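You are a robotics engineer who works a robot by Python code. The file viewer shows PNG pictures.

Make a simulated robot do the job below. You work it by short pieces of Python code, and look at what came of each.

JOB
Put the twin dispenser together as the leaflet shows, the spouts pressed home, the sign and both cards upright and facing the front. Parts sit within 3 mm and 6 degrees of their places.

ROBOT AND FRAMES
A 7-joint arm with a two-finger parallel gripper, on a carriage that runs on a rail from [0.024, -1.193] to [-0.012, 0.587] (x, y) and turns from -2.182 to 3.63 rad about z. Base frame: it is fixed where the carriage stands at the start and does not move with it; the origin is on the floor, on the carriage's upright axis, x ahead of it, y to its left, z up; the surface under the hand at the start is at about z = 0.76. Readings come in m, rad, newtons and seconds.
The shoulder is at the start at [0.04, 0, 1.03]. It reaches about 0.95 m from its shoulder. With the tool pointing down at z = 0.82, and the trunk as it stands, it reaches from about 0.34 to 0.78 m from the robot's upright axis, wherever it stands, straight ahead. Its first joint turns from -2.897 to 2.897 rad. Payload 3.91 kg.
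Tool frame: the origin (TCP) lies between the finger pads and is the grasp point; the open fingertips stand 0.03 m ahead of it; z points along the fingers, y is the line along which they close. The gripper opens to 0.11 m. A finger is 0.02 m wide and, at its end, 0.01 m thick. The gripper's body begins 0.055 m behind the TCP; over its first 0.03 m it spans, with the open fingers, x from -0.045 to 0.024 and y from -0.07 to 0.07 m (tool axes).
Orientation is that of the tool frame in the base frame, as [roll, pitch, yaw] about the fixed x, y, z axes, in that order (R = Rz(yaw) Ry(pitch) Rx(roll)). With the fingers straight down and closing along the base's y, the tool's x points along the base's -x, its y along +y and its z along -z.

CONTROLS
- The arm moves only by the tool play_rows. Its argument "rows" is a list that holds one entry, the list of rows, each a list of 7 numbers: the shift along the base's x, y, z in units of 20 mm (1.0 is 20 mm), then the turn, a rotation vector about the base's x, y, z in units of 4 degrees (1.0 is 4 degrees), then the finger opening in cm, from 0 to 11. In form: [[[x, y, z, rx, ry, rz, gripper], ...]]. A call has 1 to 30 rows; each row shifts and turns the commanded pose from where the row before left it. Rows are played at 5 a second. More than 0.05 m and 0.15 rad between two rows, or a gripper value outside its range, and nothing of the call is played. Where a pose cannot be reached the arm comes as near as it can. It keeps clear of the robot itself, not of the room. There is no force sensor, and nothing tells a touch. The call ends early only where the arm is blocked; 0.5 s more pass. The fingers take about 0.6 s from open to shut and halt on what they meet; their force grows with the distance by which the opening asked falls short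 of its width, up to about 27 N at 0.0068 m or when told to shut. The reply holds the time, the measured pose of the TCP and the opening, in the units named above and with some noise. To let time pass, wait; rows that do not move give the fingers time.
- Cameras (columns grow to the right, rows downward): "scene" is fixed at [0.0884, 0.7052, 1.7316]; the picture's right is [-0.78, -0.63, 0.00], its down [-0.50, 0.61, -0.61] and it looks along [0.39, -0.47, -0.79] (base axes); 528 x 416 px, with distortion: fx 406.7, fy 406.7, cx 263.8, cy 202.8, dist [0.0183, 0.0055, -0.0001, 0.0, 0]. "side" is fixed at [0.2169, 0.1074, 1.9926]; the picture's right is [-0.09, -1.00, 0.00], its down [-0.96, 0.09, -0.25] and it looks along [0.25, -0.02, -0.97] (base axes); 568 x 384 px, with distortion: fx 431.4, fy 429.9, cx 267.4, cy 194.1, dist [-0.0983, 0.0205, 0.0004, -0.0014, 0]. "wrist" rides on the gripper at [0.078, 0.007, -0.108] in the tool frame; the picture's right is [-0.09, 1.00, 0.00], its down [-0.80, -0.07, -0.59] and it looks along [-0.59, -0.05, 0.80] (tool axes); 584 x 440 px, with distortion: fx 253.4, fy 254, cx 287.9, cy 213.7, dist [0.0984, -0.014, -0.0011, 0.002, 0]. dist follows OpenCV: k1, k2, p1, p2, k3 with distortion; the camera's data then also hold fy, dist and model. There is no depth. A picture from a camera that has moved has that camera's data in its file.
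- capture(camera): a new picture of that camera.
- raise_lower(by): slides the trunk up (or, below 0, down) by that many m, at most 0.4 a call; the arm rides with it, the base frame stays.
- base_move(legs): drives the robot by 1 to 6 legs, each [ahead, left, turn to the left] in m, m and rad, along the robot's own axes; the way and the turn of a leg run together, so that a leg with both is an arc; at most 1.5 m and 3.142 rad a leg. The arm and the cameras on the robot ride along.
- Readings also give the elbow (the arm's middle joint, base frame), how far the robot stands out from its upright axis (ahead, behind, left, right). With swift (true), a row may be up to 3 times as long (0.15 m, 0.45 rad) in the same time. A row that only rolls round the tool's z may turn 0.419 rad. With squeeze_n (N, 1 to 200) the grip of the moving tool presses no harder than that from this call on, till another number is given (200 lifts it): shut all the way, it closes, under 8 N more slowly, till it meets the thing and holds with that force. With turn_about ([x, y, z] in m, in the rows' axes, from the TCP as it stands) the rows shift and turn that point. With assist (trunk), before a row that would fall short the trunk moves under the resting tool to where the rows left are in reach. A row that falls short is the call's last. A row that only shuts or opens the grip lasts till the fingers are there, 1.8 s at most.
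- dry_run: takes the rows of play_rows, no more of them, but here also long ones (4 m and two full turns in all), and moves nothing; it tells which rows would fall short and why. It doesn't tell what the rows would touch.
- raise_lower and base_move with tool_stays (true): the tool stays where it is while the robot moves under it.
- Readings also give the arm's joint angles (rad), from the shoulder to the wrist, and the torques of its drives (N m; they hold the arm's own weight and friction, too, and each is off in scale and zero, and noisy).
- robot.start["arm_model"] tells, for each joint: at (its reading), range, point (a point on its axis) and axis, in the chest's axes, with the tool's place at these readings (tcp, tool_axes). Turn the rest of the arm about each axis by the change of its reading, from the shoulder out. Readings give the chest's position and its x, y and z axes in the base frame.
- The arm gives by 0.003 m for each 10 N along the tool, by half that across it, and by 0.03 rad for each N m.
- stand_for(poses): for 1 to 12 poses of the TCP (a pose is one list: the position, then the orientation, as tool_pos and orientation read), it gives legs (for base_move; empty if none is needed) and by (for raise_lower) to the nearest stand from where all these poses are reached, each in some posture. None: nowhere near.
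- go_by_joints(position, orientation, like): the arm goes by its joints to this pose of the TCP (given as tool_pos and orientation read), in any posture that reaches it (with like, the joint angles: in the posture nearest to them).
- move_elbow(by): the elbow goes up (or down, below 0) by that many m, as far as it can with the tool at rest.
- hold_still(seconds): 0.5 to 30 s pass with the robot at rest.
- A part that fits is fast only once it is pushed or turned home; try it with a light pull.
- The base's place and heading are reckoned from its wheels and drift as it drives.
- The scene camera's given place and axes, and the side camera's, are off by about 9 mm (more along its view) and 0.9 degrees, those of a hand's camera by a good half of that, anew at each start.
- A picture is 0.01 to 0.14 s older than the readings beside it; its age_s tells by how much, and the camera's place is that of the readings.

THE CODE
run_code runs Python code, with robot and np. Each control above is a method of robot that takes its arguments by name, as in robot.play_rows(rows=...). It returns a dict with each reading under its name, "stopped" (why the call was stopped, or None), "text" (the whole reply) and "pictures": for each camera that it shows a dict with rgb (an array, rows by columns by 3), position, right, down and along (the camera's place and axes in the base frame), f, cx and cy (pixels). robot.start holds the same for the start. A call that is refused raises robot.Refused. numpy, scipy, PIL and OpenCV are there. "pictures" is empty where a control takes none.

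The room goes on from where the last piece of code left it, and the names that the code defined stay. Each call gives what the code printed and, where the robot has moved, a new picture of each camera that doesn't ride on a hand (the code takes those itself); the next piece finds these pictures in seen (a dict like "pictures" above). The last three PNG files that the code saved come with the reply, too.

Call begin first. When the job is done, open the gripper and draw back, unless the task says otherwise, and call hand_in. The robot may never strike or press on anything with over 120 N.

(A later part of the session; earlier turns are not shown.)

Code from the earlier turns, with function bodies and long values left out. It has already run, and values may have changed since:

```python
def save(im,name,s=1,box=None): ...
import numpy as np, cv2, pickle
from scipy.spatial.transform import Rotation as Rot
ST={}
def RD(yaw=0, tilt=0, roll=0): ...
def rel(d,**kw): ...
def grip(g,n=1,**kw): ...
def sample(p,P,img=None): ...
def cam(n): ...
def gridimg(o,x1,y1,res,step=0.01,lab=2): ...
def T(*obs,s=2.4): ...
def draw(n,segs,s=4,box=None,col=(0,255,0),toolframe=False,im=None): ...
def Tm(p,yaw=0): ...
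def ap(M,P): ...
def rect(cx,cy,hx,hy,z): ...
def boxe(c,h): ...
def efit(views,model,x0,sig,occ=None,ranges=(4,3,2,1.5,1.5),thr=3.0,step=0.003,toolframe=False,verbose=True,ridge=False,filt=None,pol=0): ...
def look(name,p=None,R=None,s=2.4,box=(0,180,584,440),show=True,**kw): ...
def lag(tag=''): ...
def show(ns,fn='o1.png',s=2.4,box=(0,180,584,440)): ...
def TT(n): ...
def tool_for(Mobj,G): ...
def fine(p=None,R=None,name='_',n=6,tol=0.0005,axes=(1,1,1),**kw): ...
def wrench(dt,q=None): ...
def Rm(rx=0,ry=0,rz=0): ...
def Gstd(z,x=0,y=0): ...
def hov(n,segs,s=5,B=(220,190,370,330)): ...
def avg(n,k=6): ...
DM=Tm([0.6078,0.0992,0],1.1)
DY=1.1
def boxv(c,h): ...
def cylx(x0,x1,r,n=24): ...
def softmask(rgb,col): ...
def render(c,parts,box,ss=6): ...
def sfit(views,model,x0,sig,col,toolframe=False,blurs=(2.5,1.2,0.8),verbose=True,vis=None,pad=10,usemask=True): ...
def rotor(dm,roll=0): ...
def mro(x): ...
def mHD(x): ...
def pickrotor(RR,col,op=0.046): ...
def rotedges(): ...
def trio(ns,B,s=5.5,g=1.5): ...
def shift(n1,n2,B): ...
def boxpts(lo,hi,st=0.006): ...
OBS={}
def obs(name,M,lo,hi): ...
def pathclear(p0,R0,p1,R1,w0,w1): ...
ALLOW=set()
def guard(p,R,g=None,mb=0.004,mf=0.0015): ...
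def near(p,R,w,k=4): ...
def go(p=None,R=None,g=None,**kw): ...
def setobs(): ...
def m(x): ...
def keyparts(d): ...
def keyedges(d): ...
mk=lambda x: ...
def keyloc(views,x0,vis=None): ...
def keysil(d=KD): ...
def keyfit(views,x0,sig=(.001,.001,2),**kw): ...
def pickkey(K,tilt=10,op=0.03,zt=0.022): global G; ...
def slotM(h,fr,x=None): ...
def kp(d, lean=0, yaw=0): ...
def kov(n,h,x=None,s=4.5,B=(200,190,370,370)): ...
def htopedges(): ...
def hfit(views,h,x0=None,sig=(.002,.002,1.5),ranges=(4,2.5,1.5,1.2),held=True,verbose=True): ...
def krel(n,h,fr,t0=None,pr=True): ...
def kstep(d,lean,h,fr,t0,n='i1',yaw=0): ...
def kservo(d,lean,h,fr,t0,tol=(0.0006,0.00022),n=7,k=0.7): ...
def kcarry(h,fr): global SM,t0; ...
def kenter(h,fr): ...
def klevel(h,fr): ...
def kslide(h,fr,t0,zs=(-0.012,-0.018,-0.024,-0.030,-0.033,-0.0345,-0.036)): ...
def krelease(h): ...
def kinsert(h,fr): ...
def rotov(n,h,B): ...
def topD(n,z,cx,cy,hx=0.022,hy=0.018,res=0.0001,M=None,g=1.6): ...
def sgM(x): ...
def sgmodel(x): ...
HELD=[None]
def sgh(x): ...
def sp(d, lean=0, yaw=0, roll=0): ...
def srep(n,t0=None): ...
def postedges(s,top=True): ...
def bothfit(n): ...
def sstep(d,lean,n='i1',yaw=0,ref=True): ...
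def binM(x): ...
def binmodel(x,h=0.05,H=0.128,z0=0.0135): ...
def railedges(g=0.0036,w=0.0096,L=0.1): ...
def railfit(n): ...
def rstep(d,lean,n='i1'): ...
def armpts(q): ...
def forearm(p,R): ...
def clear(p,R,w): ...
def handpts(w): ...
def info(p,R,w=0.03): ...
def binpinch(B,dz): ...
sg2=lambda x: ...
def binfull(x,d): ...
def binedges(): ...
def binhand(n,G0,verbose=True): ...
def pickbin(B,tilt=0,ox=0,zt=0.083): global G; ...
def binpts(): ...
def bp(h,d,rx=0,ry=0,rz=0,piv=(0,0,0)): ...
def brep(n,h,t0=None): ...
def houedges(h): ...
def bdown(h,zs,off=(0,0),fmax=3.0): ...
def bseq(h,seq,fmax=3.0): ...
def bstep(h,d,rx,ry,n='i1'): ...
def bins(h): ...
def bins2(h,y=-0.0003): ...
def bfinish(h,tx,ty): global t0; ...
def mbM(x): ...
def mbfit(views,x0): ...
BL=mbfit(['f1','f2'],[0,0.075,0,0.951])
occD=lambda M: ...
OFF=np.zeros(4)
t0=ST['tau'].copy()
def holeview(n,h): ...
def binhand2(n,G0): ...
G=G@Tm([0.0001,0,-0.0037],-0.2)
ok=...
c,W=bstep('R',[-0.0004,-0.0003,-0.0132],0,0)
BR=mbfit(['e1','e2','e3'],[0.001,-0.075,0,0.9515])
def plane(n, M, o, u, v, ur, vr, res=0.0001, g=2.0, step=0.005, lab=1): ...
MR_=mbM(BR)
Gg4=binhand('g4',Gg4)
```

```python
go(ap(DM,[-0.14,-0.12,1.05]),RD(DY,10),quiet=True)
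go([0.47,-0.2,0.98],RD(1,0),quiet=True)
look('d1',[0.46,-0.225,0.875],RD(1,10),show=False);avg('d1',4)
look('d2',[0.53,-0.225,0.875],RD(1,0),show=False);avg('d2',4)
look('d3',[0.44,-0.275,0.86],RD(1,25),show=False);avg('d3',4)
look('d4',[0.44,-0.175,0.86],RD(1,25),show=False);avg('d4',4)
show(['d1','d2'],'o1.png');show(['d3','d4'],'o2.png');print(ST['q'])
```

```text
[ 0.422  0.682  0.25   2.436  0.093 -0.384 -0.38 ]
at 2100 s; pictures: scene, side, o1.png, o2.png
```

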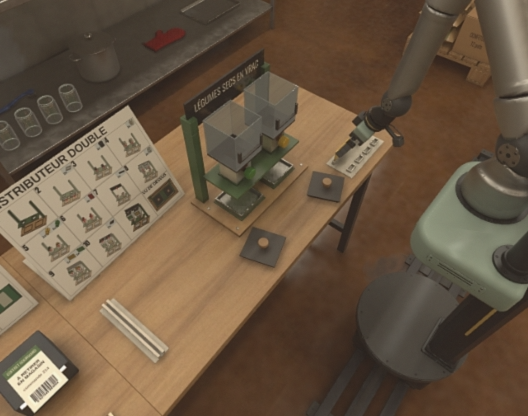

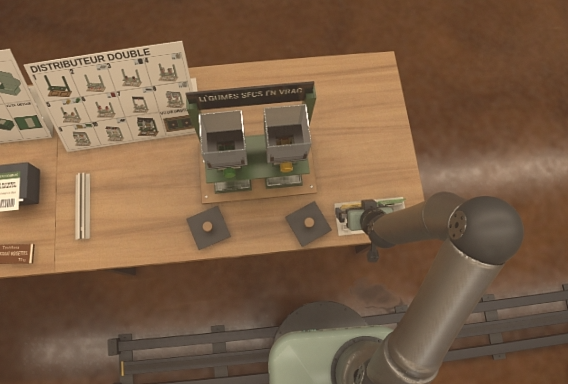

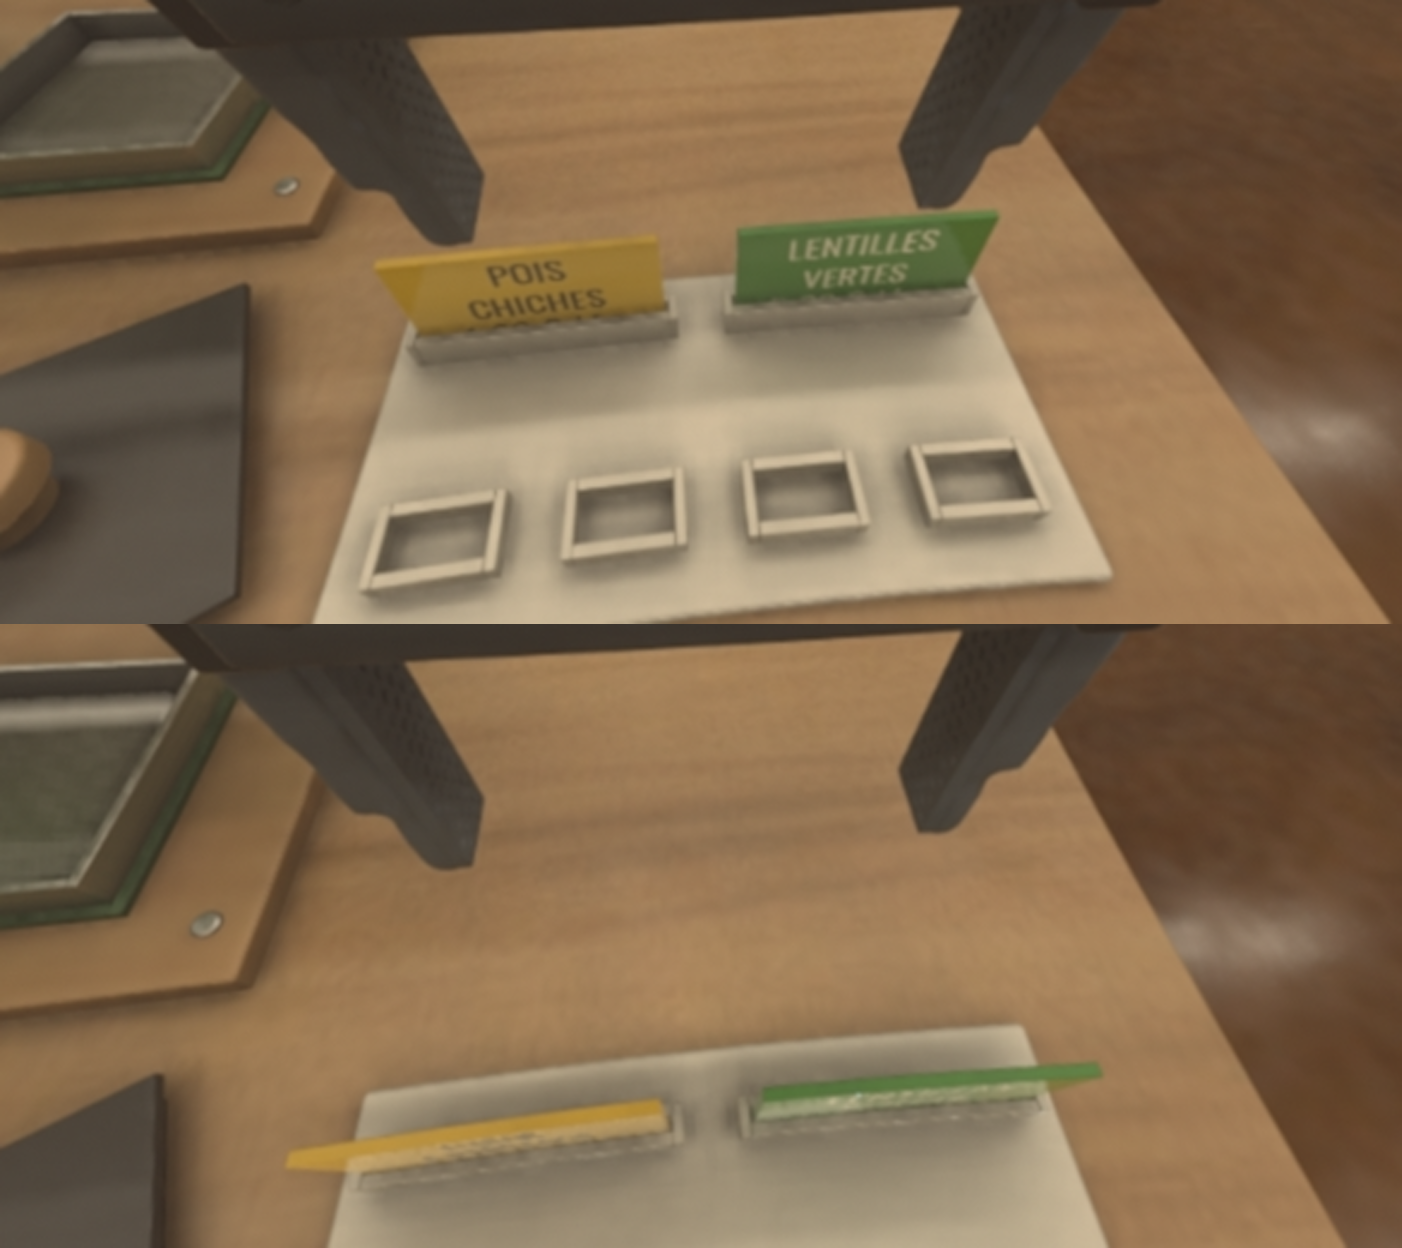

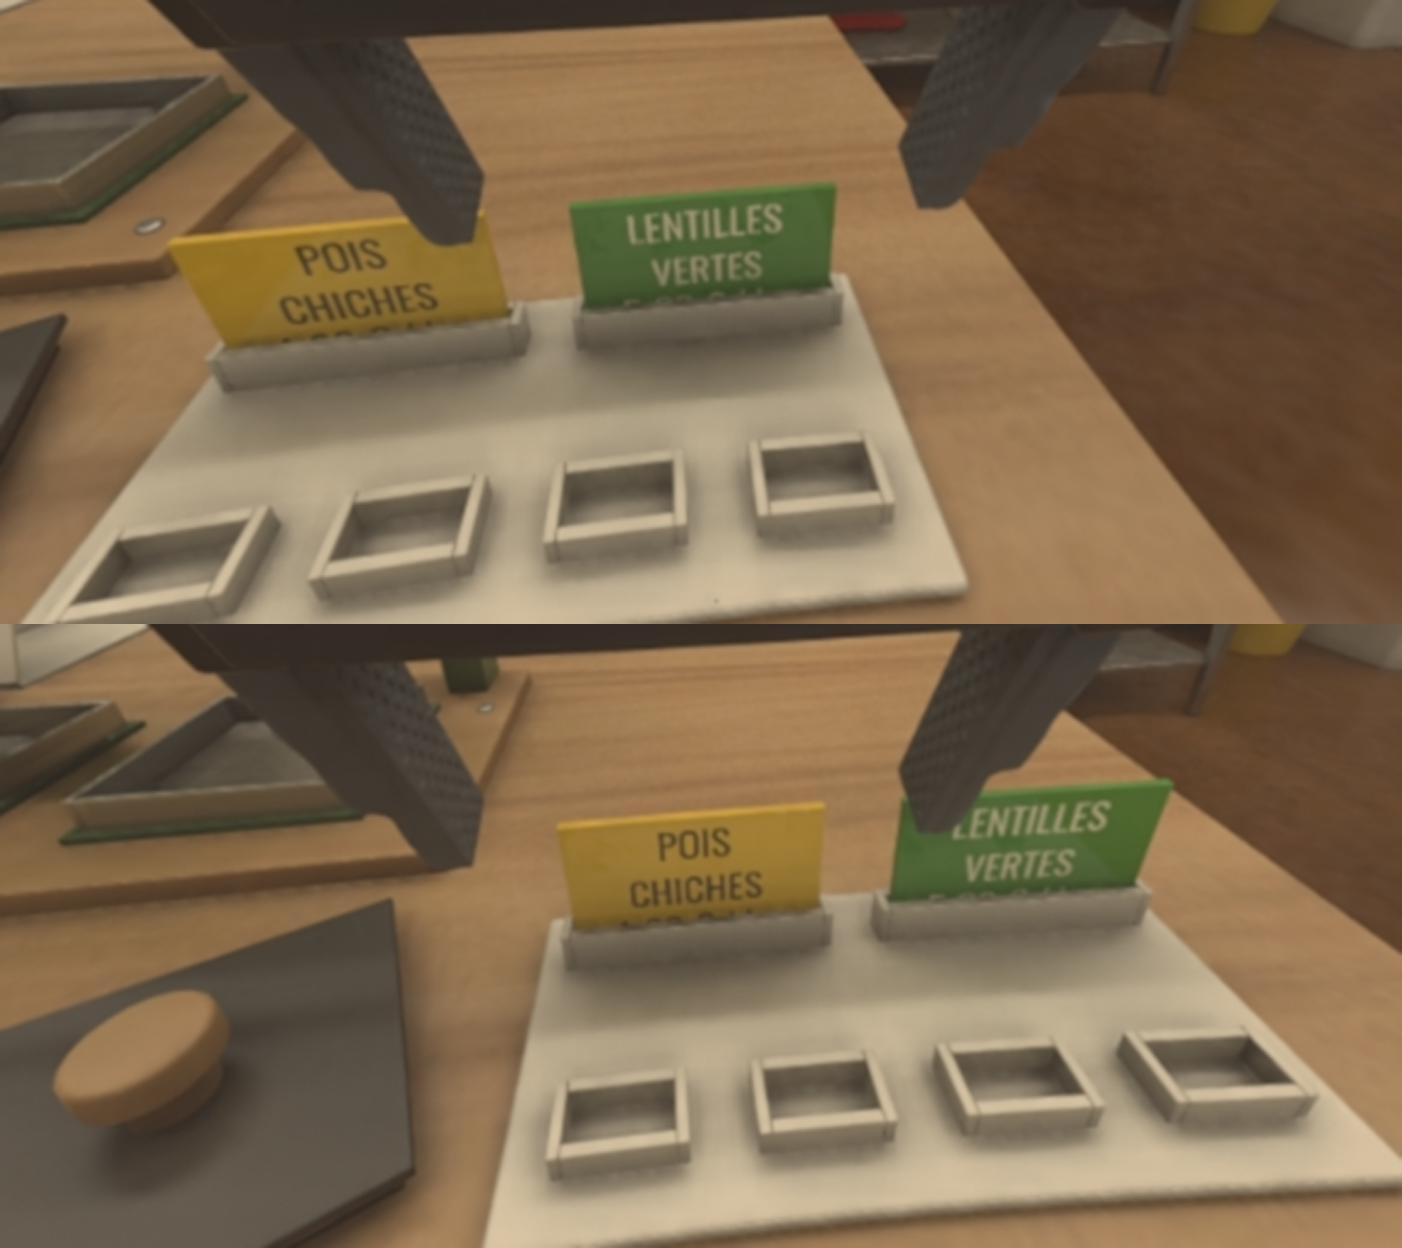

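```python
def cdM(x): return Tm([x[0],x[1],x[3]],x[2])@Rm(0,x[4],0)     # origin: middle of the top face
def cdedges(w=0.08,t=0.003,h=0.038): return [rect(0,0,t/2,w/2,0)]+[np.array([(sx*t/2,sy*w/2,0),(sx*t/2,sy*w/2,-h)]) for sx in(1,-1) for sy in(1,-1)]
def cdfit(views,x0,sig=(.001,.001,.5,.001,1,.001,.0005),**kw):
    return efit(views,lambda x:[ap(cdM(x),s) for s in cdedges(x[5],x[6],0.034)],x0,sig,occ=lambda x:[(cdM(x)@Tm([0,0,-0.0275]),(x[6]/2,x[5]/2,0.0275))],ranges=(3,2,1.5,1),step=0.0015,thr=4,**kw)
a=T(('d1',738,232),('d2',763,1101-624),('d3',570,207));b=T(('d1',998,216),('d2',1102,1076-624),('d3',836,188),('d4',1173,784-624))
c=T(('d1',375,267),('d2',286,1167-624),('d3',170,244),('d4',557,828-624));d=T(('d1',657,241),('d2',664,1113-624),('d4',825,807-624))
CG=cdfit(['d1','d2','d3'],[(a[0]+b[0])/2+0.0015,(a[1]+b[1])/2,1,a[2],0,0.08,0.003])
CY=cdfit(['d1','d2','d4'],[(c[0]+d[0])/2+0.0015,(c[1]+d[1])/2,1,c[2],0,0.08,0.003])
T(('d1',1112,574),('d3',968,583));T(('d3',841,291),('d1',976,292),('d4',1151,895-624))
sg=[ap(cdM(x),s) for x in(CG,CY) for s in cdedges(x[5],x[6])]
save(np.vstack([draw('d1',sg,4.5,(140,255,450,340)),draw('d2',sg,4.5,(140,350,450,420)),draw('d4',sg,4.5,(200,235,510,330))]),'o1.png')
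```

```text
[ 0.4693 -0.2356  0.82  ] [(0.1, -0.3), (-0.9, 0.6), (0.7, -0.1)]
[ 0.4705 -0.3151  0.8198] [(-0.1, 0.3), (-0.2, -0.2), (0.2, 0.4), (0.0, -0.6)]
[ 0.4669 -0.132   0.8204] [(-0.2, 0.3), (-0.8, 0.5), (1.2, 0.0), (-0.2, -0.4)]
[ 0.4684 -0.2115  0.8204] [(-0.4, 0.4), (1.0, -0.2), (-0.4, -0.3)]
fit [ 0.4712 -0.2755  1.1605  0.8197 -0.3492  0.0798  0.003 ] n [110, 166, 105] med px 0.19
fit [ 0.4689 -0.1713  1.2647  0.8205 -0.5399  0.0796  0.0029] n [160, 171, 152] med px 0.25
[ 0.3956 -0.3287  0.765 ] [(-0.3, 0.3), (0.3, -0.4)]
[ 0.4678 -0.3187  0.7795] [(-0.1, -0.7), (0.0, -0.0), (0.2, 0.7)]
at 2100 s; pictures: o1.png
```

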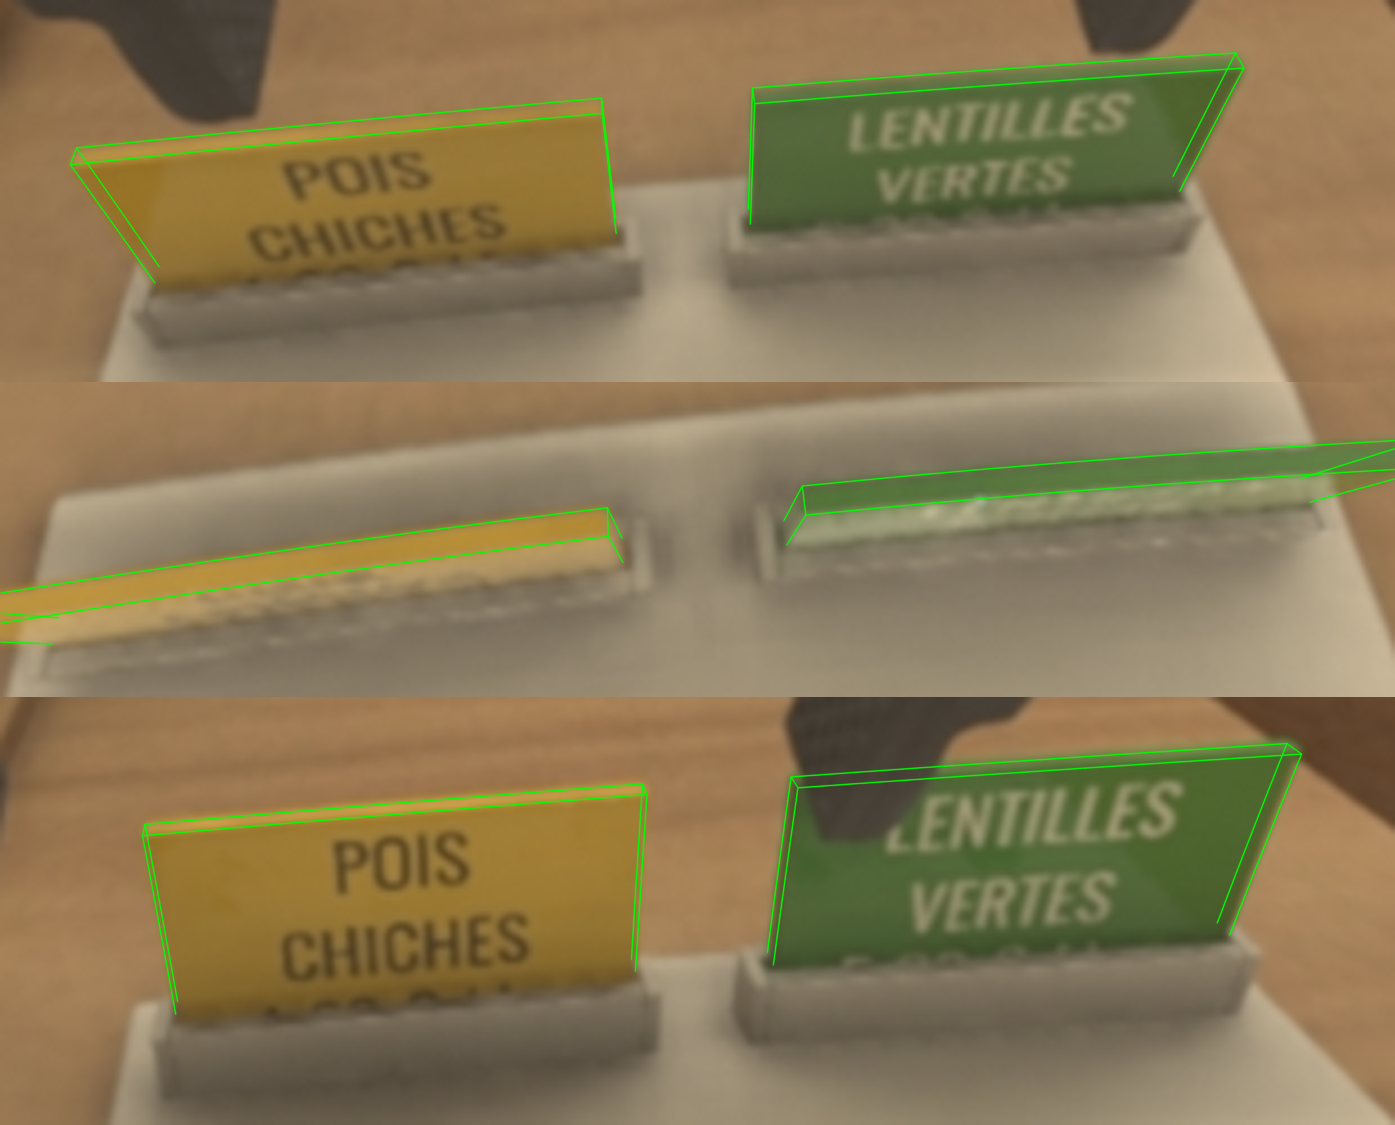

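```python
OBS.pop('cards')
def cardobs(n,x): obs(n,cdM(x),(-0.0015,-0.04,-0.056),(0.0015,0.04,0))
cardobs('cardG',CG);cardobs('cardY',CY)
def cardedges(H=0.055): return boxe((0,0,H/2),(0.0015,0.04,H/2))
def pickcard(C,name):
    global G
    R=RD(C[2]);P=lambda C,dz:ap(Tm([C[0],C[1],0.8201],C[2]),[-0.0065,0,0.010+dz])
    go(P(C,0.06),R,g=0.091,quiet=True,v=0.02);print(ST['q'].round(2))
    fine(P(C,0.027),R,'g1',n=3,v=0.01,tol=0.0006);avg('g1',3)
    fine(P(C,0),R,'g2',n=1,v=0.006,tol=0.0006)
    for i in range(7):
        avg('g2',3);x=cdfit(['g2'],[C[0],C[1],C[2],0.8201,0,0.0798,0.003],sig=(.001,.001,.5,.0002,.3,.0001,.0001),verbose=False)
        m=np.linalg.inv(TT('g2'))@cdM(x);print('card top in tool',(m[:3,3]*1000).round(2),'lean',x[4].round(2),'yaw',(x[2]-C[2]).round(2))
        e=m[0,3]+0.0065
        if abs(e)<0.0005 and abs(m[1,3])<0.0009: break
        look('g2',ST['cp']+TT('g2')[:3,:3]@np.array([0.5*e*(abs(e)>0.0004),0.5*m[1,3]*(abs(m[1,3])>0.0007),0]),show=False)
    grip(0.0,1,squeeze_n=14);look('g3',show=False);lag()
    G=Gstd(m[2,3]+0.055,m[0,3],0.0001)
    OBS.pop(name)
    rel([0,0,0.02],v=0.004,quiet=True);rel([0,0,0.03],v=0.012,quiet=True);look('g4',show=False);avg('g4',5)
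    save(np.vstack([hov(n,[[ap(TT(n)@G,s) for s in cardedges()]],3,(165,185,415,320)) for n in('g3','g4')]),'o1.png')
go([0.45,-0.175,0.90],RD(1,0),quiet=True)
pickcard(CY,'cardY')
```

```text
[ 0.01  0.63 -0.13  2.12  0.18  0.4  -0.32]
fine g1 [ 0.4618 -0.171   0.8565] off mm [-0.5  0.5 -0.6] deg [-0.15  0.17  0.03] it 2 w 0.0909
fine g2 [ 0.462  -0.1707  0.8303] off mm [-0.4  0.7  0.2] deg [-0.07  0.21  0.03] it 0 w 0.0909
card top in tool [-6.82 -0.52 10.16] lean -0.11 yaw -0.02
grip -> 0.0796
 at [ 0.4617 -0.1713  0.8299] off mm [-0.7  0.2 -0.2] deg [ 0.05 -0.05  0.04] w 0.0795 tau [  0.03 -18.63  -0.86  -2.78   0.02   0.05   0.03]
at 2113 s; pictures: scene, side, o1.png
```

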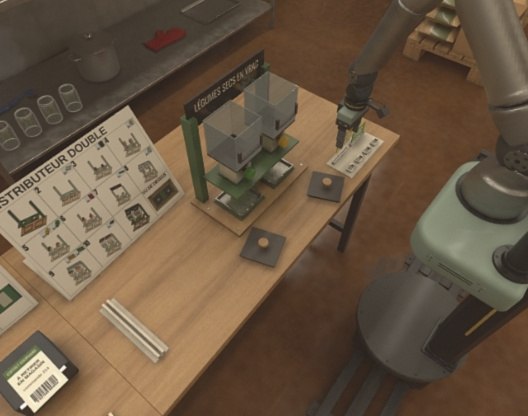

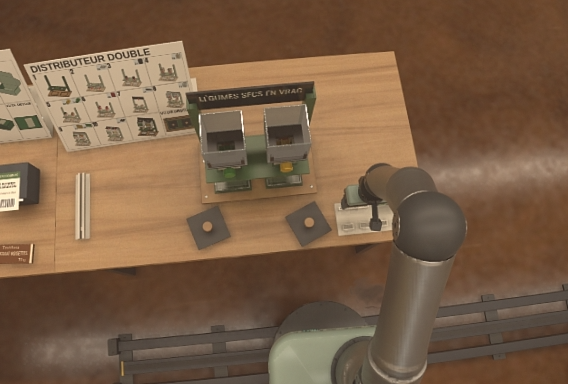

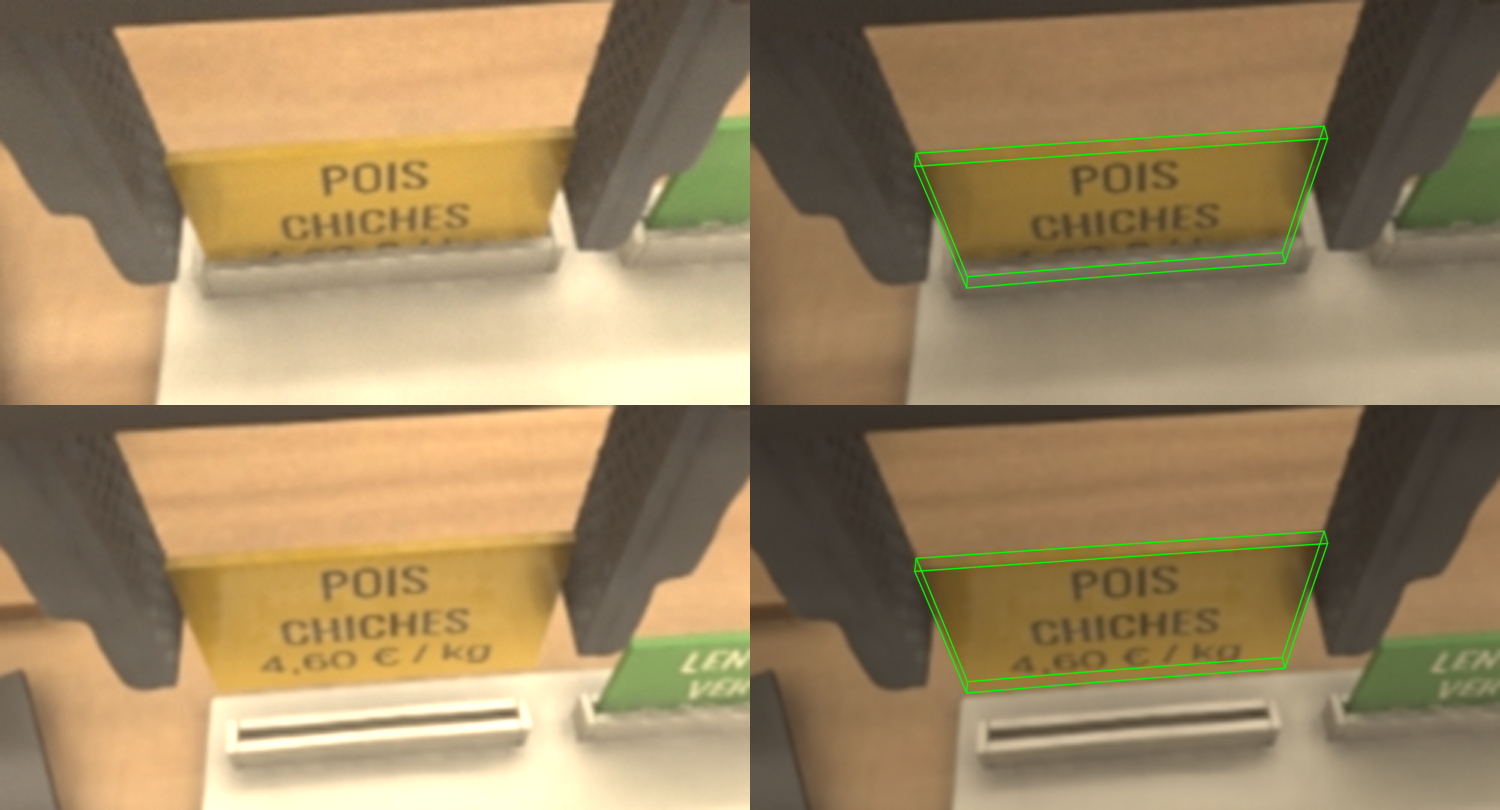

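```python
HELD[0]=ap(G,boxpts(np.array([-0.0015,-0.04,0]),np.array([0.0015,0.04,0.055]),0.006))
BP={'R':BR.copy(),'L':BL+[0.0004,-0.0007,0,0]}
CP=np.array([0.0015,-0.04,0])    # rear right bottom corner of the card
def pokM(x): return mbM(x)@Tm([-0.0515,0,0.079])
def cp_(h,d,lean=5,roll=0,yaw=0): return tool_for(pokM(BP[h])@Tm(np.array(d,float)+CP)@Rm(0,0,yaw)@Rm(0,-lean,0)@Rm(roll,0,0)@Tm(-CP),G)
def pokedges():
    o=[]
    for s in(1,-1):
        o+=[np.array([(-0.0573,s*0.044,0.079),(-0.0573,s*0.044,0.0455)]),np.array([(-0.0573,s*0.036,0.079),(-0.0573,s*0.036,0.0485)]),np.array([(-0.05,s*0.044,0.079),(-0.0573,s*0.044,0.079),(-0.0573,s*0.036,0.079),(-0.0542,s*0.036,0.079),(-0.0542,s*0.0407,0.079),(-0.05,s*0.0407,0.079)])]
    return o+[np.array([(-0.0573,-0.044,0.0455),(-0.0573,0.044,0.0455)])]
def binfront(): return [np.array([(-0.05,0.05,0.128),(-0.05,0.05,0.012),(-0.05,-0.05,0.012),(-0.05,-0.05,0.128)])]
def pfit(n,h,x0=None,verbose=False,sig=(.001,.001,.4,.00005)):
    x0=BP[h] if x0 is None else x0
    return efit([n],lambda x:[ap(mbM(x),s) for s in pokedges()+binfront()],x0,sig,occ=lambda x:[(TT(n)@G@Tm([0,0,0.0275]),(0.0025,0.041,0.0285))],ranges=(2.5,1.5,1),thr=3,step=0.0012,verbose=verbose)
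def chand(n):
    M=lambda x:G@Tm([0,0,0.045])@Tm([x[0],x[1],x[2]],x[3])@Rm(0,x[4],0)@Tm([0,0,-0.045])
    x=efit([n],lambda x:[ap(M(x),s) for s in cardedges()],[0]*5,[.0005,.0003,.0003,.4,.6],occ=lambda x:[(M(x)@Tm([0,0,0.0275]),(0.0015,0.04,0.0275))],toolframe=True,ranges=(2,1.5,1),thr=4,step=0.0012)
    return M(x)
def cov(n,h,x=None,s=3,B=(165,185,415,350)):
    x=BP[h] if x is None else x
    return hov(n,[[ap(mbM(x),q) for q in pokedges()+binfront()],[ap(TT(n)@G,q) for q in cardedges()]],s,B)
go([0.46,-0.17,1.0],quiet=True,v=0.02)
p,R=cp_('R',[-0.04,0,0.025]);go(p,R,quiet=True,v=0.02)
fine(*cp_('R',[-0.012,0,0.015]),'i0',n=2,v=0.008);avg('i0',6)
G2=chand('i0');x=pfit('i0','R',verbose=True)
save(cov('i0','R',x),'o1.png')
```

```text
fine i0 [0.5338 0.0216 1.1094] off mm [-0.2 -0.  -0. ] deg [-0.02 -0.1  -0.15] it 1 w 0.0795
fit [-0.0016 -0.0011  0.0031 -0.0389 -0.3591] n [236] med px 0.11
fit [ 0.0005 -0.0757  0.0064  0.9511] n [276] med px 0.14
at 2122 s; pictures: scene, side, o1.png
```

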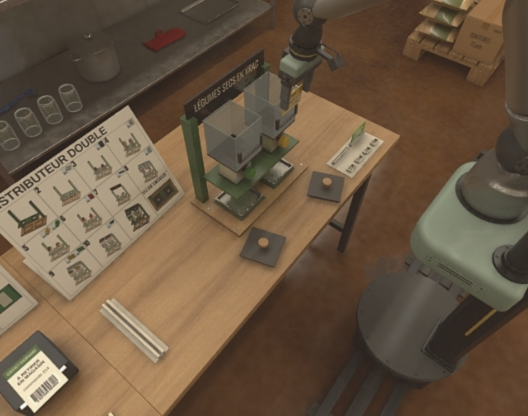

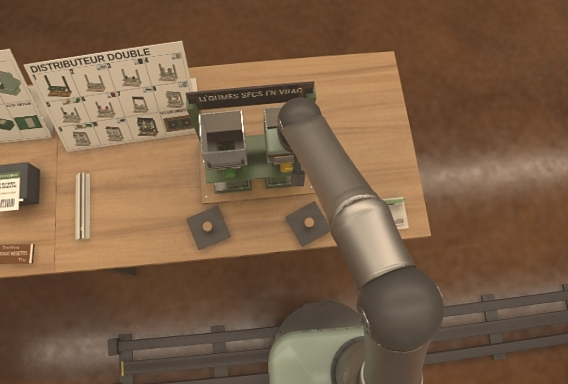

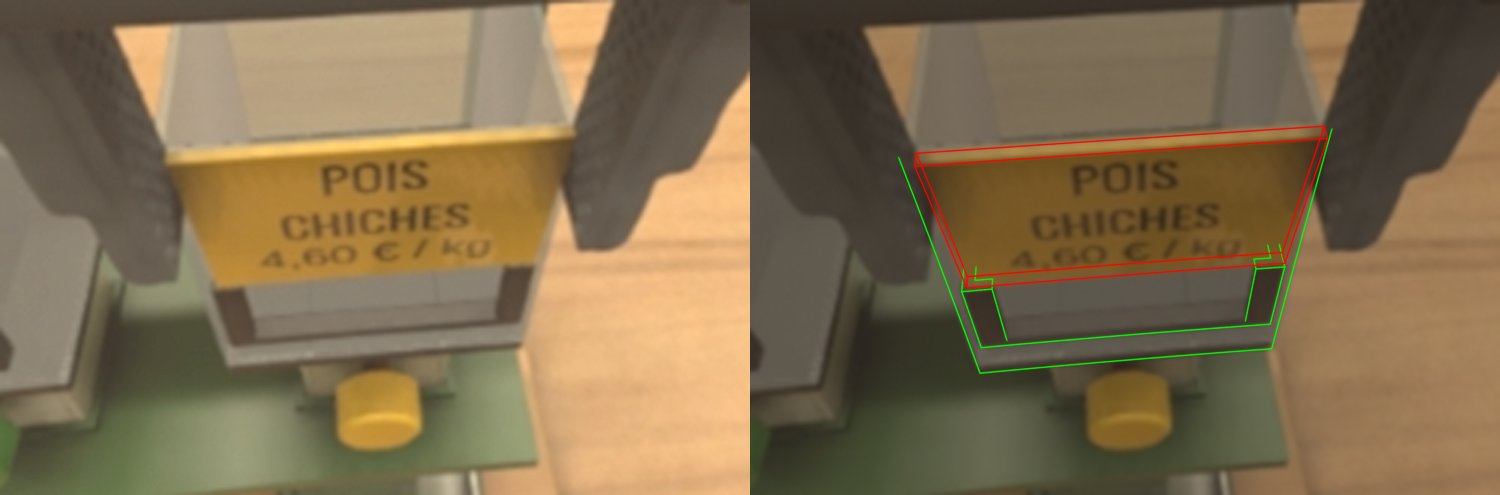

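```python
BP['R']=np.array([0.0006,-0.0757,0.1,0.9512]);ALLOW.update({'f:binR','f:pokR','h:binR','h:pokR'})
def cstep(h,d,lean,roll,n='i1'):
    look(n,*cp_(h,np.array(d)+OFF[:3],lean,roll,OFF[3]),show=False,v=0.003,w=0.03);avg(n,2)
    x=pfit(n,h);m=np.linalg.inv(pokM(x))@TT(n)@G;C=np.array([CP,CP*[1,-1,1]]);c=ap(m,C)-C;W=wrench(ST['tau']-t0);e=Rot.from_matrix(m[:3,:3]).as_euler('xyz',degrees=True)
    print('R',(c[0]*1000).round(1),'L',(c[1]*1000).round(1),e.round(2),'bin',((x-BP[h])[:3]*[1000,1000,1]).round(2),'W',W[:3].round(1));return c,W,x
OFF=np.zeros(4);t0=ST['tau'].copy()
def capproach(h):
    global t0
    for d in([-0.006,0.0015,0.012],[-0.003,0.0015,0.008],[-0.0015,0.0015,0.005],[-0.0006,0.0015,0.003]):
        c,W,x=cstep(h,d,5,4);er=np.array(d)-c[0];OFF[:3]+=np.clip(0.5*er,-0.0006,0.0006)*(np.abs(er)>0.0004)
    t0=ST['tau'].copy()
    for i in range(7):
        if -0.0007<c[0,0]<0.0003 and 0.0003<c[0,1]<0.0025: break
        c,W,x=cstep(h,[-0.0003,0.0015,0.003],5,4);er=np.array([-0.0003,0.0015])-c[0,:2];OFF[:2]+=np.clip(0.45*er,-0.0005,0.0005)*(np.abs(er)>[0.0003,0.0008])
    save(cov('i1',h,x),'o1.png')
capproach('R')
```

```text
R [-6.1  2.4 13. ] L [-6.8  2.2 18.7] [ 4.14 -5.18  0.13] bin [-0.15 -0.22 -0.06] W [-0.3  0.4 -0.3]
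R [-2.1  1.3  7.7] L [-2.9  1.1 13.4] [ 4.07 -5.19  0.17] bin [-0.49  0.08 -0.06] W [ 1.   0.7 -0.7]
R [-2.   1.2  4.7] L [-2.9  1.  10.4] [ 4.11 -5.22  0.24] bin [ 0.15 -0.38 -0.21] W [ 1.3  0.5 -0.7]
R [-0.5  0.9  2.8] L [-1.5  0.7  8.6] [ 4.13 -5.18  0.35] bin [-0.05 -0.59 -0.3 ] W [ 1.2  0.7 -0.5]
at 2126 s; pictures: scene, side, o1.png
```

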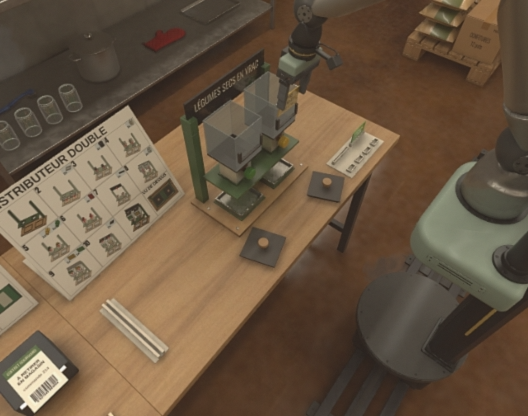

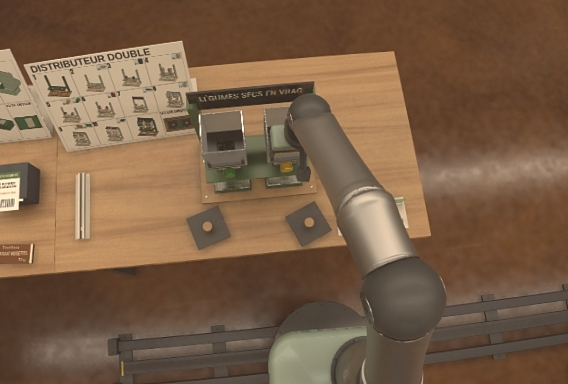

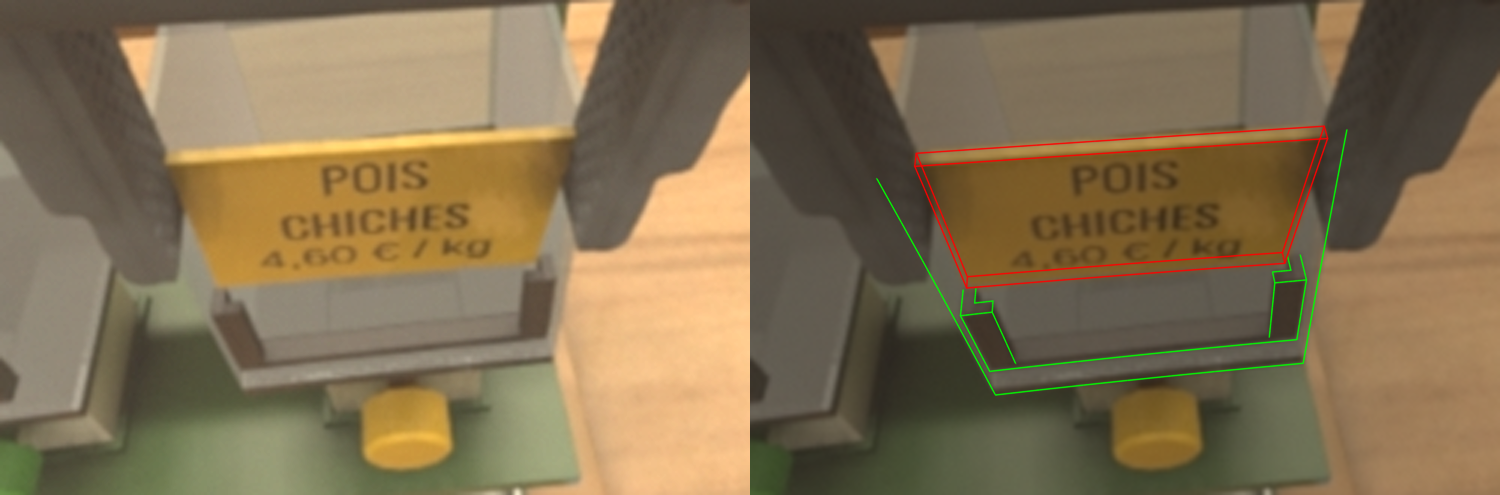

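```python
def center(h):
    for d in([-0.0002,0.0012,0.0],[-0.0002,0.001,-0.003]):
        c,W,x=cstep(h,d,5,4)
        if W[2]>2 or c[0,2]-d[2]>0.002: print('contact');return False
    OFF[3]-=np.clip(np.degrees((c[0,0]-c[1,0]-0.0005)/0.08),-0.3,0.3)*0.6
    for d,ro in(([-0.0002,0.0,-0.004],4),([-0.0002,-0.0001,-0.004],3.6)):
        c,W,x=cstep(h,d,5,ro);er=np.array(d[:2])-[c[:,0].mean()+0.0003,c[0,1]];OFF[:2]+=np.clip(0.45*er,-0.0005,0.0005)*(np.abs(er)>0.0003)
    save(cov('i1',h,x),'o1.png');return True
print(center('R'))
```

```text
R [ 0.1  1.5 -0.1] L [-0.8  1.3  5.6] [ 4.13 -5.19  0.29] bin [-0.22  0.25 -0.2 ] W [-0.5 -0.3  0.1]
R [-0.6  0.9 -3.2] L [-1.1  0.7  2.6] [ 4.12 -5.2  -0.  ] bin [ 0.24 -0.43  0.08] W [-0.6 -0.3  0.2]
R [ 0.1 -0.2 -4.9] L [-0.2 -0.4  1. ] [ 4.23 -5.24 -0.15] bin [-0.03 -0.78  0.25] W [-0.   0.4 -0. ]
R [-2.3  0.4 -5. ] L [ 0.6  0.2 -0.1] [ 3.47 -5.06 -2.38] bin [0.24 0.62 2.56] W [ 0.   0.7 -0.3]
True
at 2131 s; pictures: scene, side, o1.png
```

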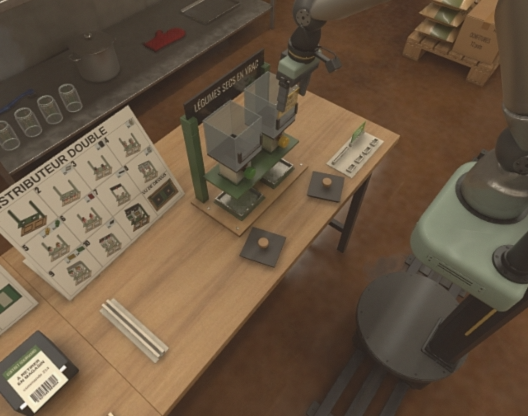

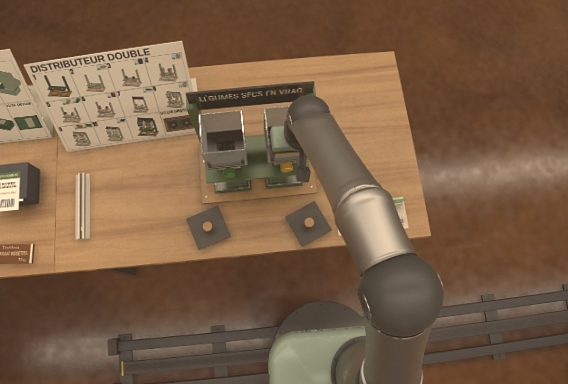

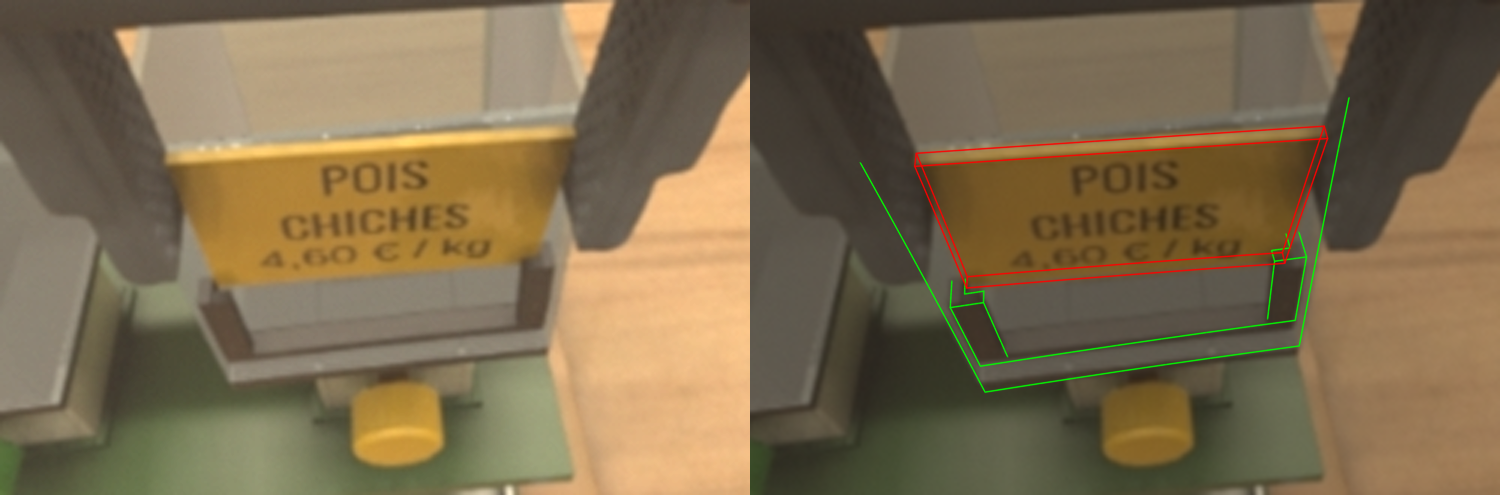

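```python
def pfit(n,h,x0=None,verbose=False,sig=(.001,.001,.05,.00005)):
    x0=BP[h] if x0 is None else x0
    return efit([n],lambda x:[ap(mbM(x),s) for s in pokedges()+[binfront()[0][:2],binfront()[0][2:]]],x0,sig,occ=lambda x:[(TT(n)@G@Tm([0,0,0.0275]),(0.0025,0.041,0.0285))],ranges=(2,1.5,1),thr=3,step=0.0012,verbose=verbose)
def clevel(h):
    for d,le,ro in(([-0.0002,-0.0001,-0.004],5,2.2),([-0.0002,0,-0.0045],4.7,1),([-0.0001,0,-0.006],4.3,0),([-0.0001,0,-0.009],4,0),([-0.0001,0,-0.012],3.8,0)):
        c,W,x=cstep(h,d,le,ro)
        if W[2]>2 or c[0,2]-d[2]>0.002: print('contact');save(cov('i1',h,x),'o1.png');return False
    save(cov('i1',h,x),'o1.png');return True
print(clevel('R'))
```

```text
R [-0.5 -0.3 -4.3] L [-0.5 -0.4 -1.4] [ 2.08 -5.23 -0.17] bin [0.13 0.22 0.1 ] W [ 1.1  0.5 -0.5]
R [-0.4 -0.4 -4.9] L [-0.6 -0.4 -3.3] [ 1.1  -4.67 -0.  ] bin [ 0.35 -0.01  0.05] W [ 1.3  0.4 -0.7]
R [-0.6 -0.3 -6.7] L [-0.8 -0.3 -6.7] [-0.   -4.7   0.13] bin [-0.14 -0.28  0.02] W [ 1.6  0.7 -0.5]
R [-0.4 -0.4 -9. ] L [-0.3 -0.4 -8.8] [ 0.14 -3.91 -0.05] bin [ 0.49 -0.23  0.15] W [ 1.4  0.3 -0.5]
R [ -0.3  -0.4 -12.3] L [ -0.3  -0.4 -12.1] [ 0.09 -4.01  0.  ] bin [ 0.19 -0.57  0.06] W [ 2.7  1.  -1. ]
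True
at 2136 s; pictures: scene, side, o1.png
```

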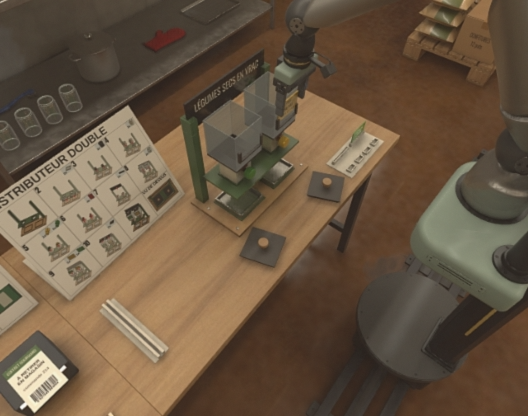

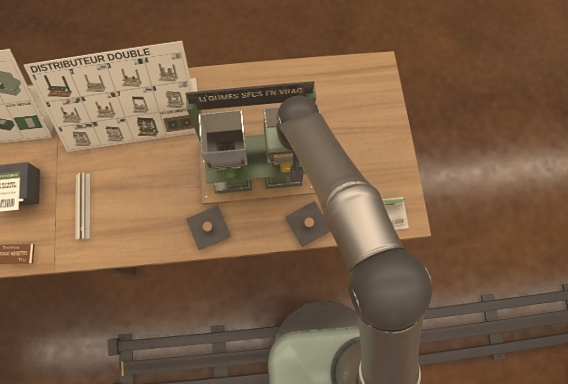

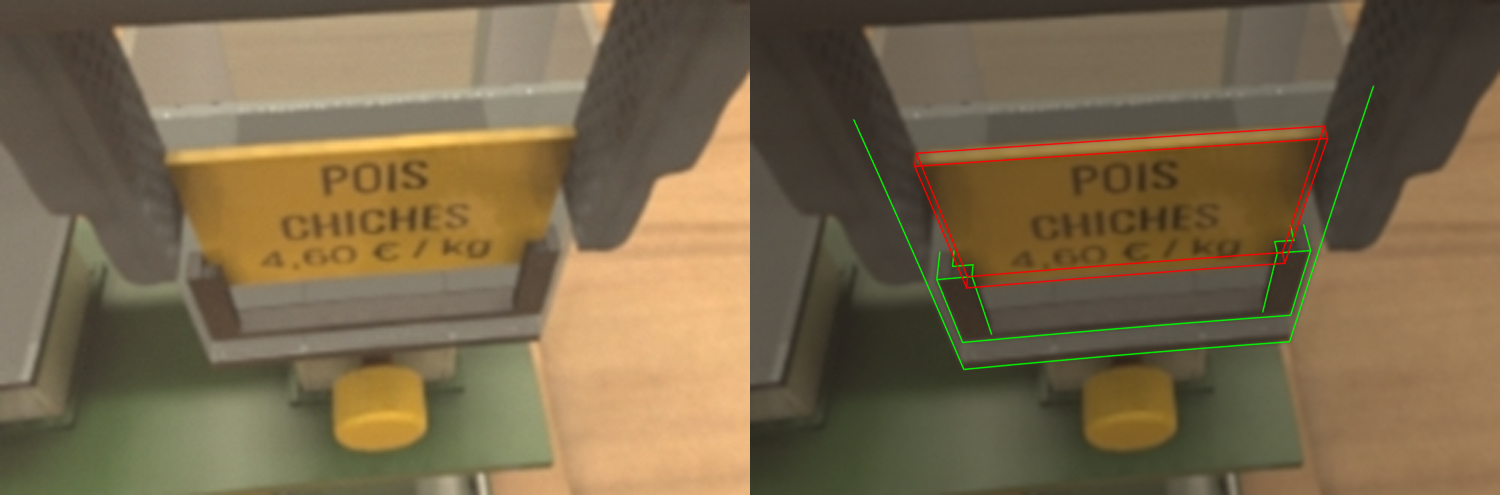

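```python
print(ST['cp'],ST['g'],ST['w'])
look('r0',show=False)
grip(0.088,2)
look('r1',show=False); avg('r1',3)
print(ST['w'])
save(cov('r1','R'),'o1.png')
```

```text
[0.547  0.0217 1.0822] 0.0 0.0795
grip -> 0.0881
0.0881
at 2138 s; pictures: scene, side, o1.png
```

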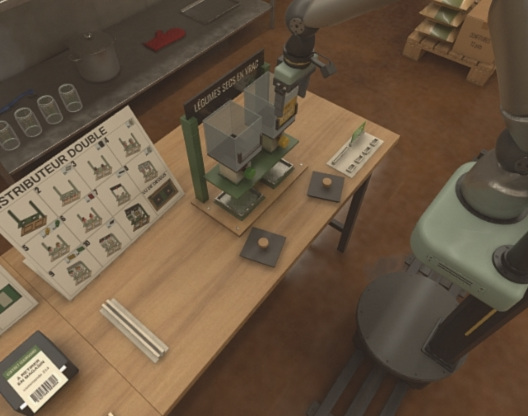

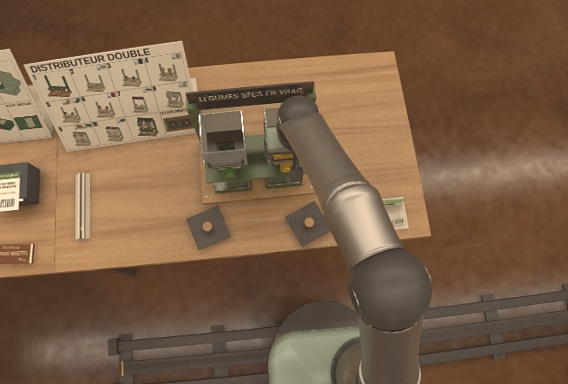

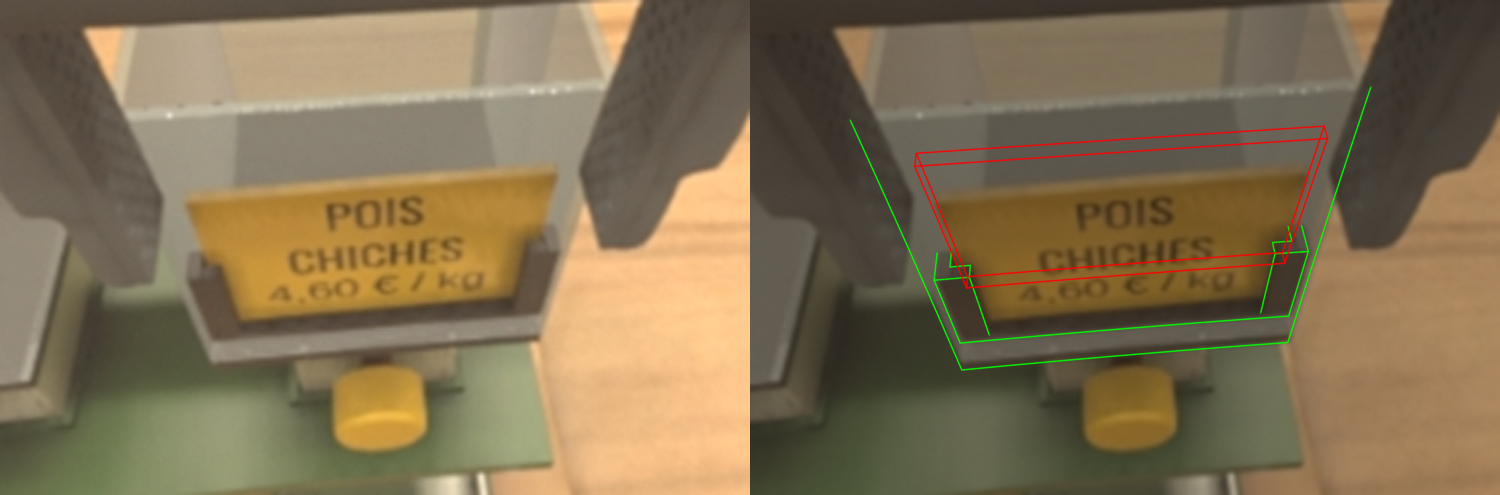

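```python
HELD[0]=None
rel([-0.015,0,0.004],v=0.008,quiet=True)
rel([-0.03,0,0.02],v=0.02,quiet=True)
ALLOW.clear()
look('r2',show=False);avg('r2',4)
print(CP)
M=pokM(BP['R'])
print(M.round(4))
save(hov('r2',[[ap(mbM(BP['R']),q) for q in pokedges()+binfront()],[ap(M,q) for q in cardedges()]],3,(165,130,415,300)),'o1.png')
```

```text
[ 0.0015 -0.04    0.    ]
[[ 0.9998 -0.0209  0.      0.5584]
 [ 0.0209  0.9998  0.      0.0224]
 [ 0.      0.      1.      1.0302]
 [ 0.      0.      0.      1.    ]]
at 2140 s; pictures: scene, side, o1.png
```

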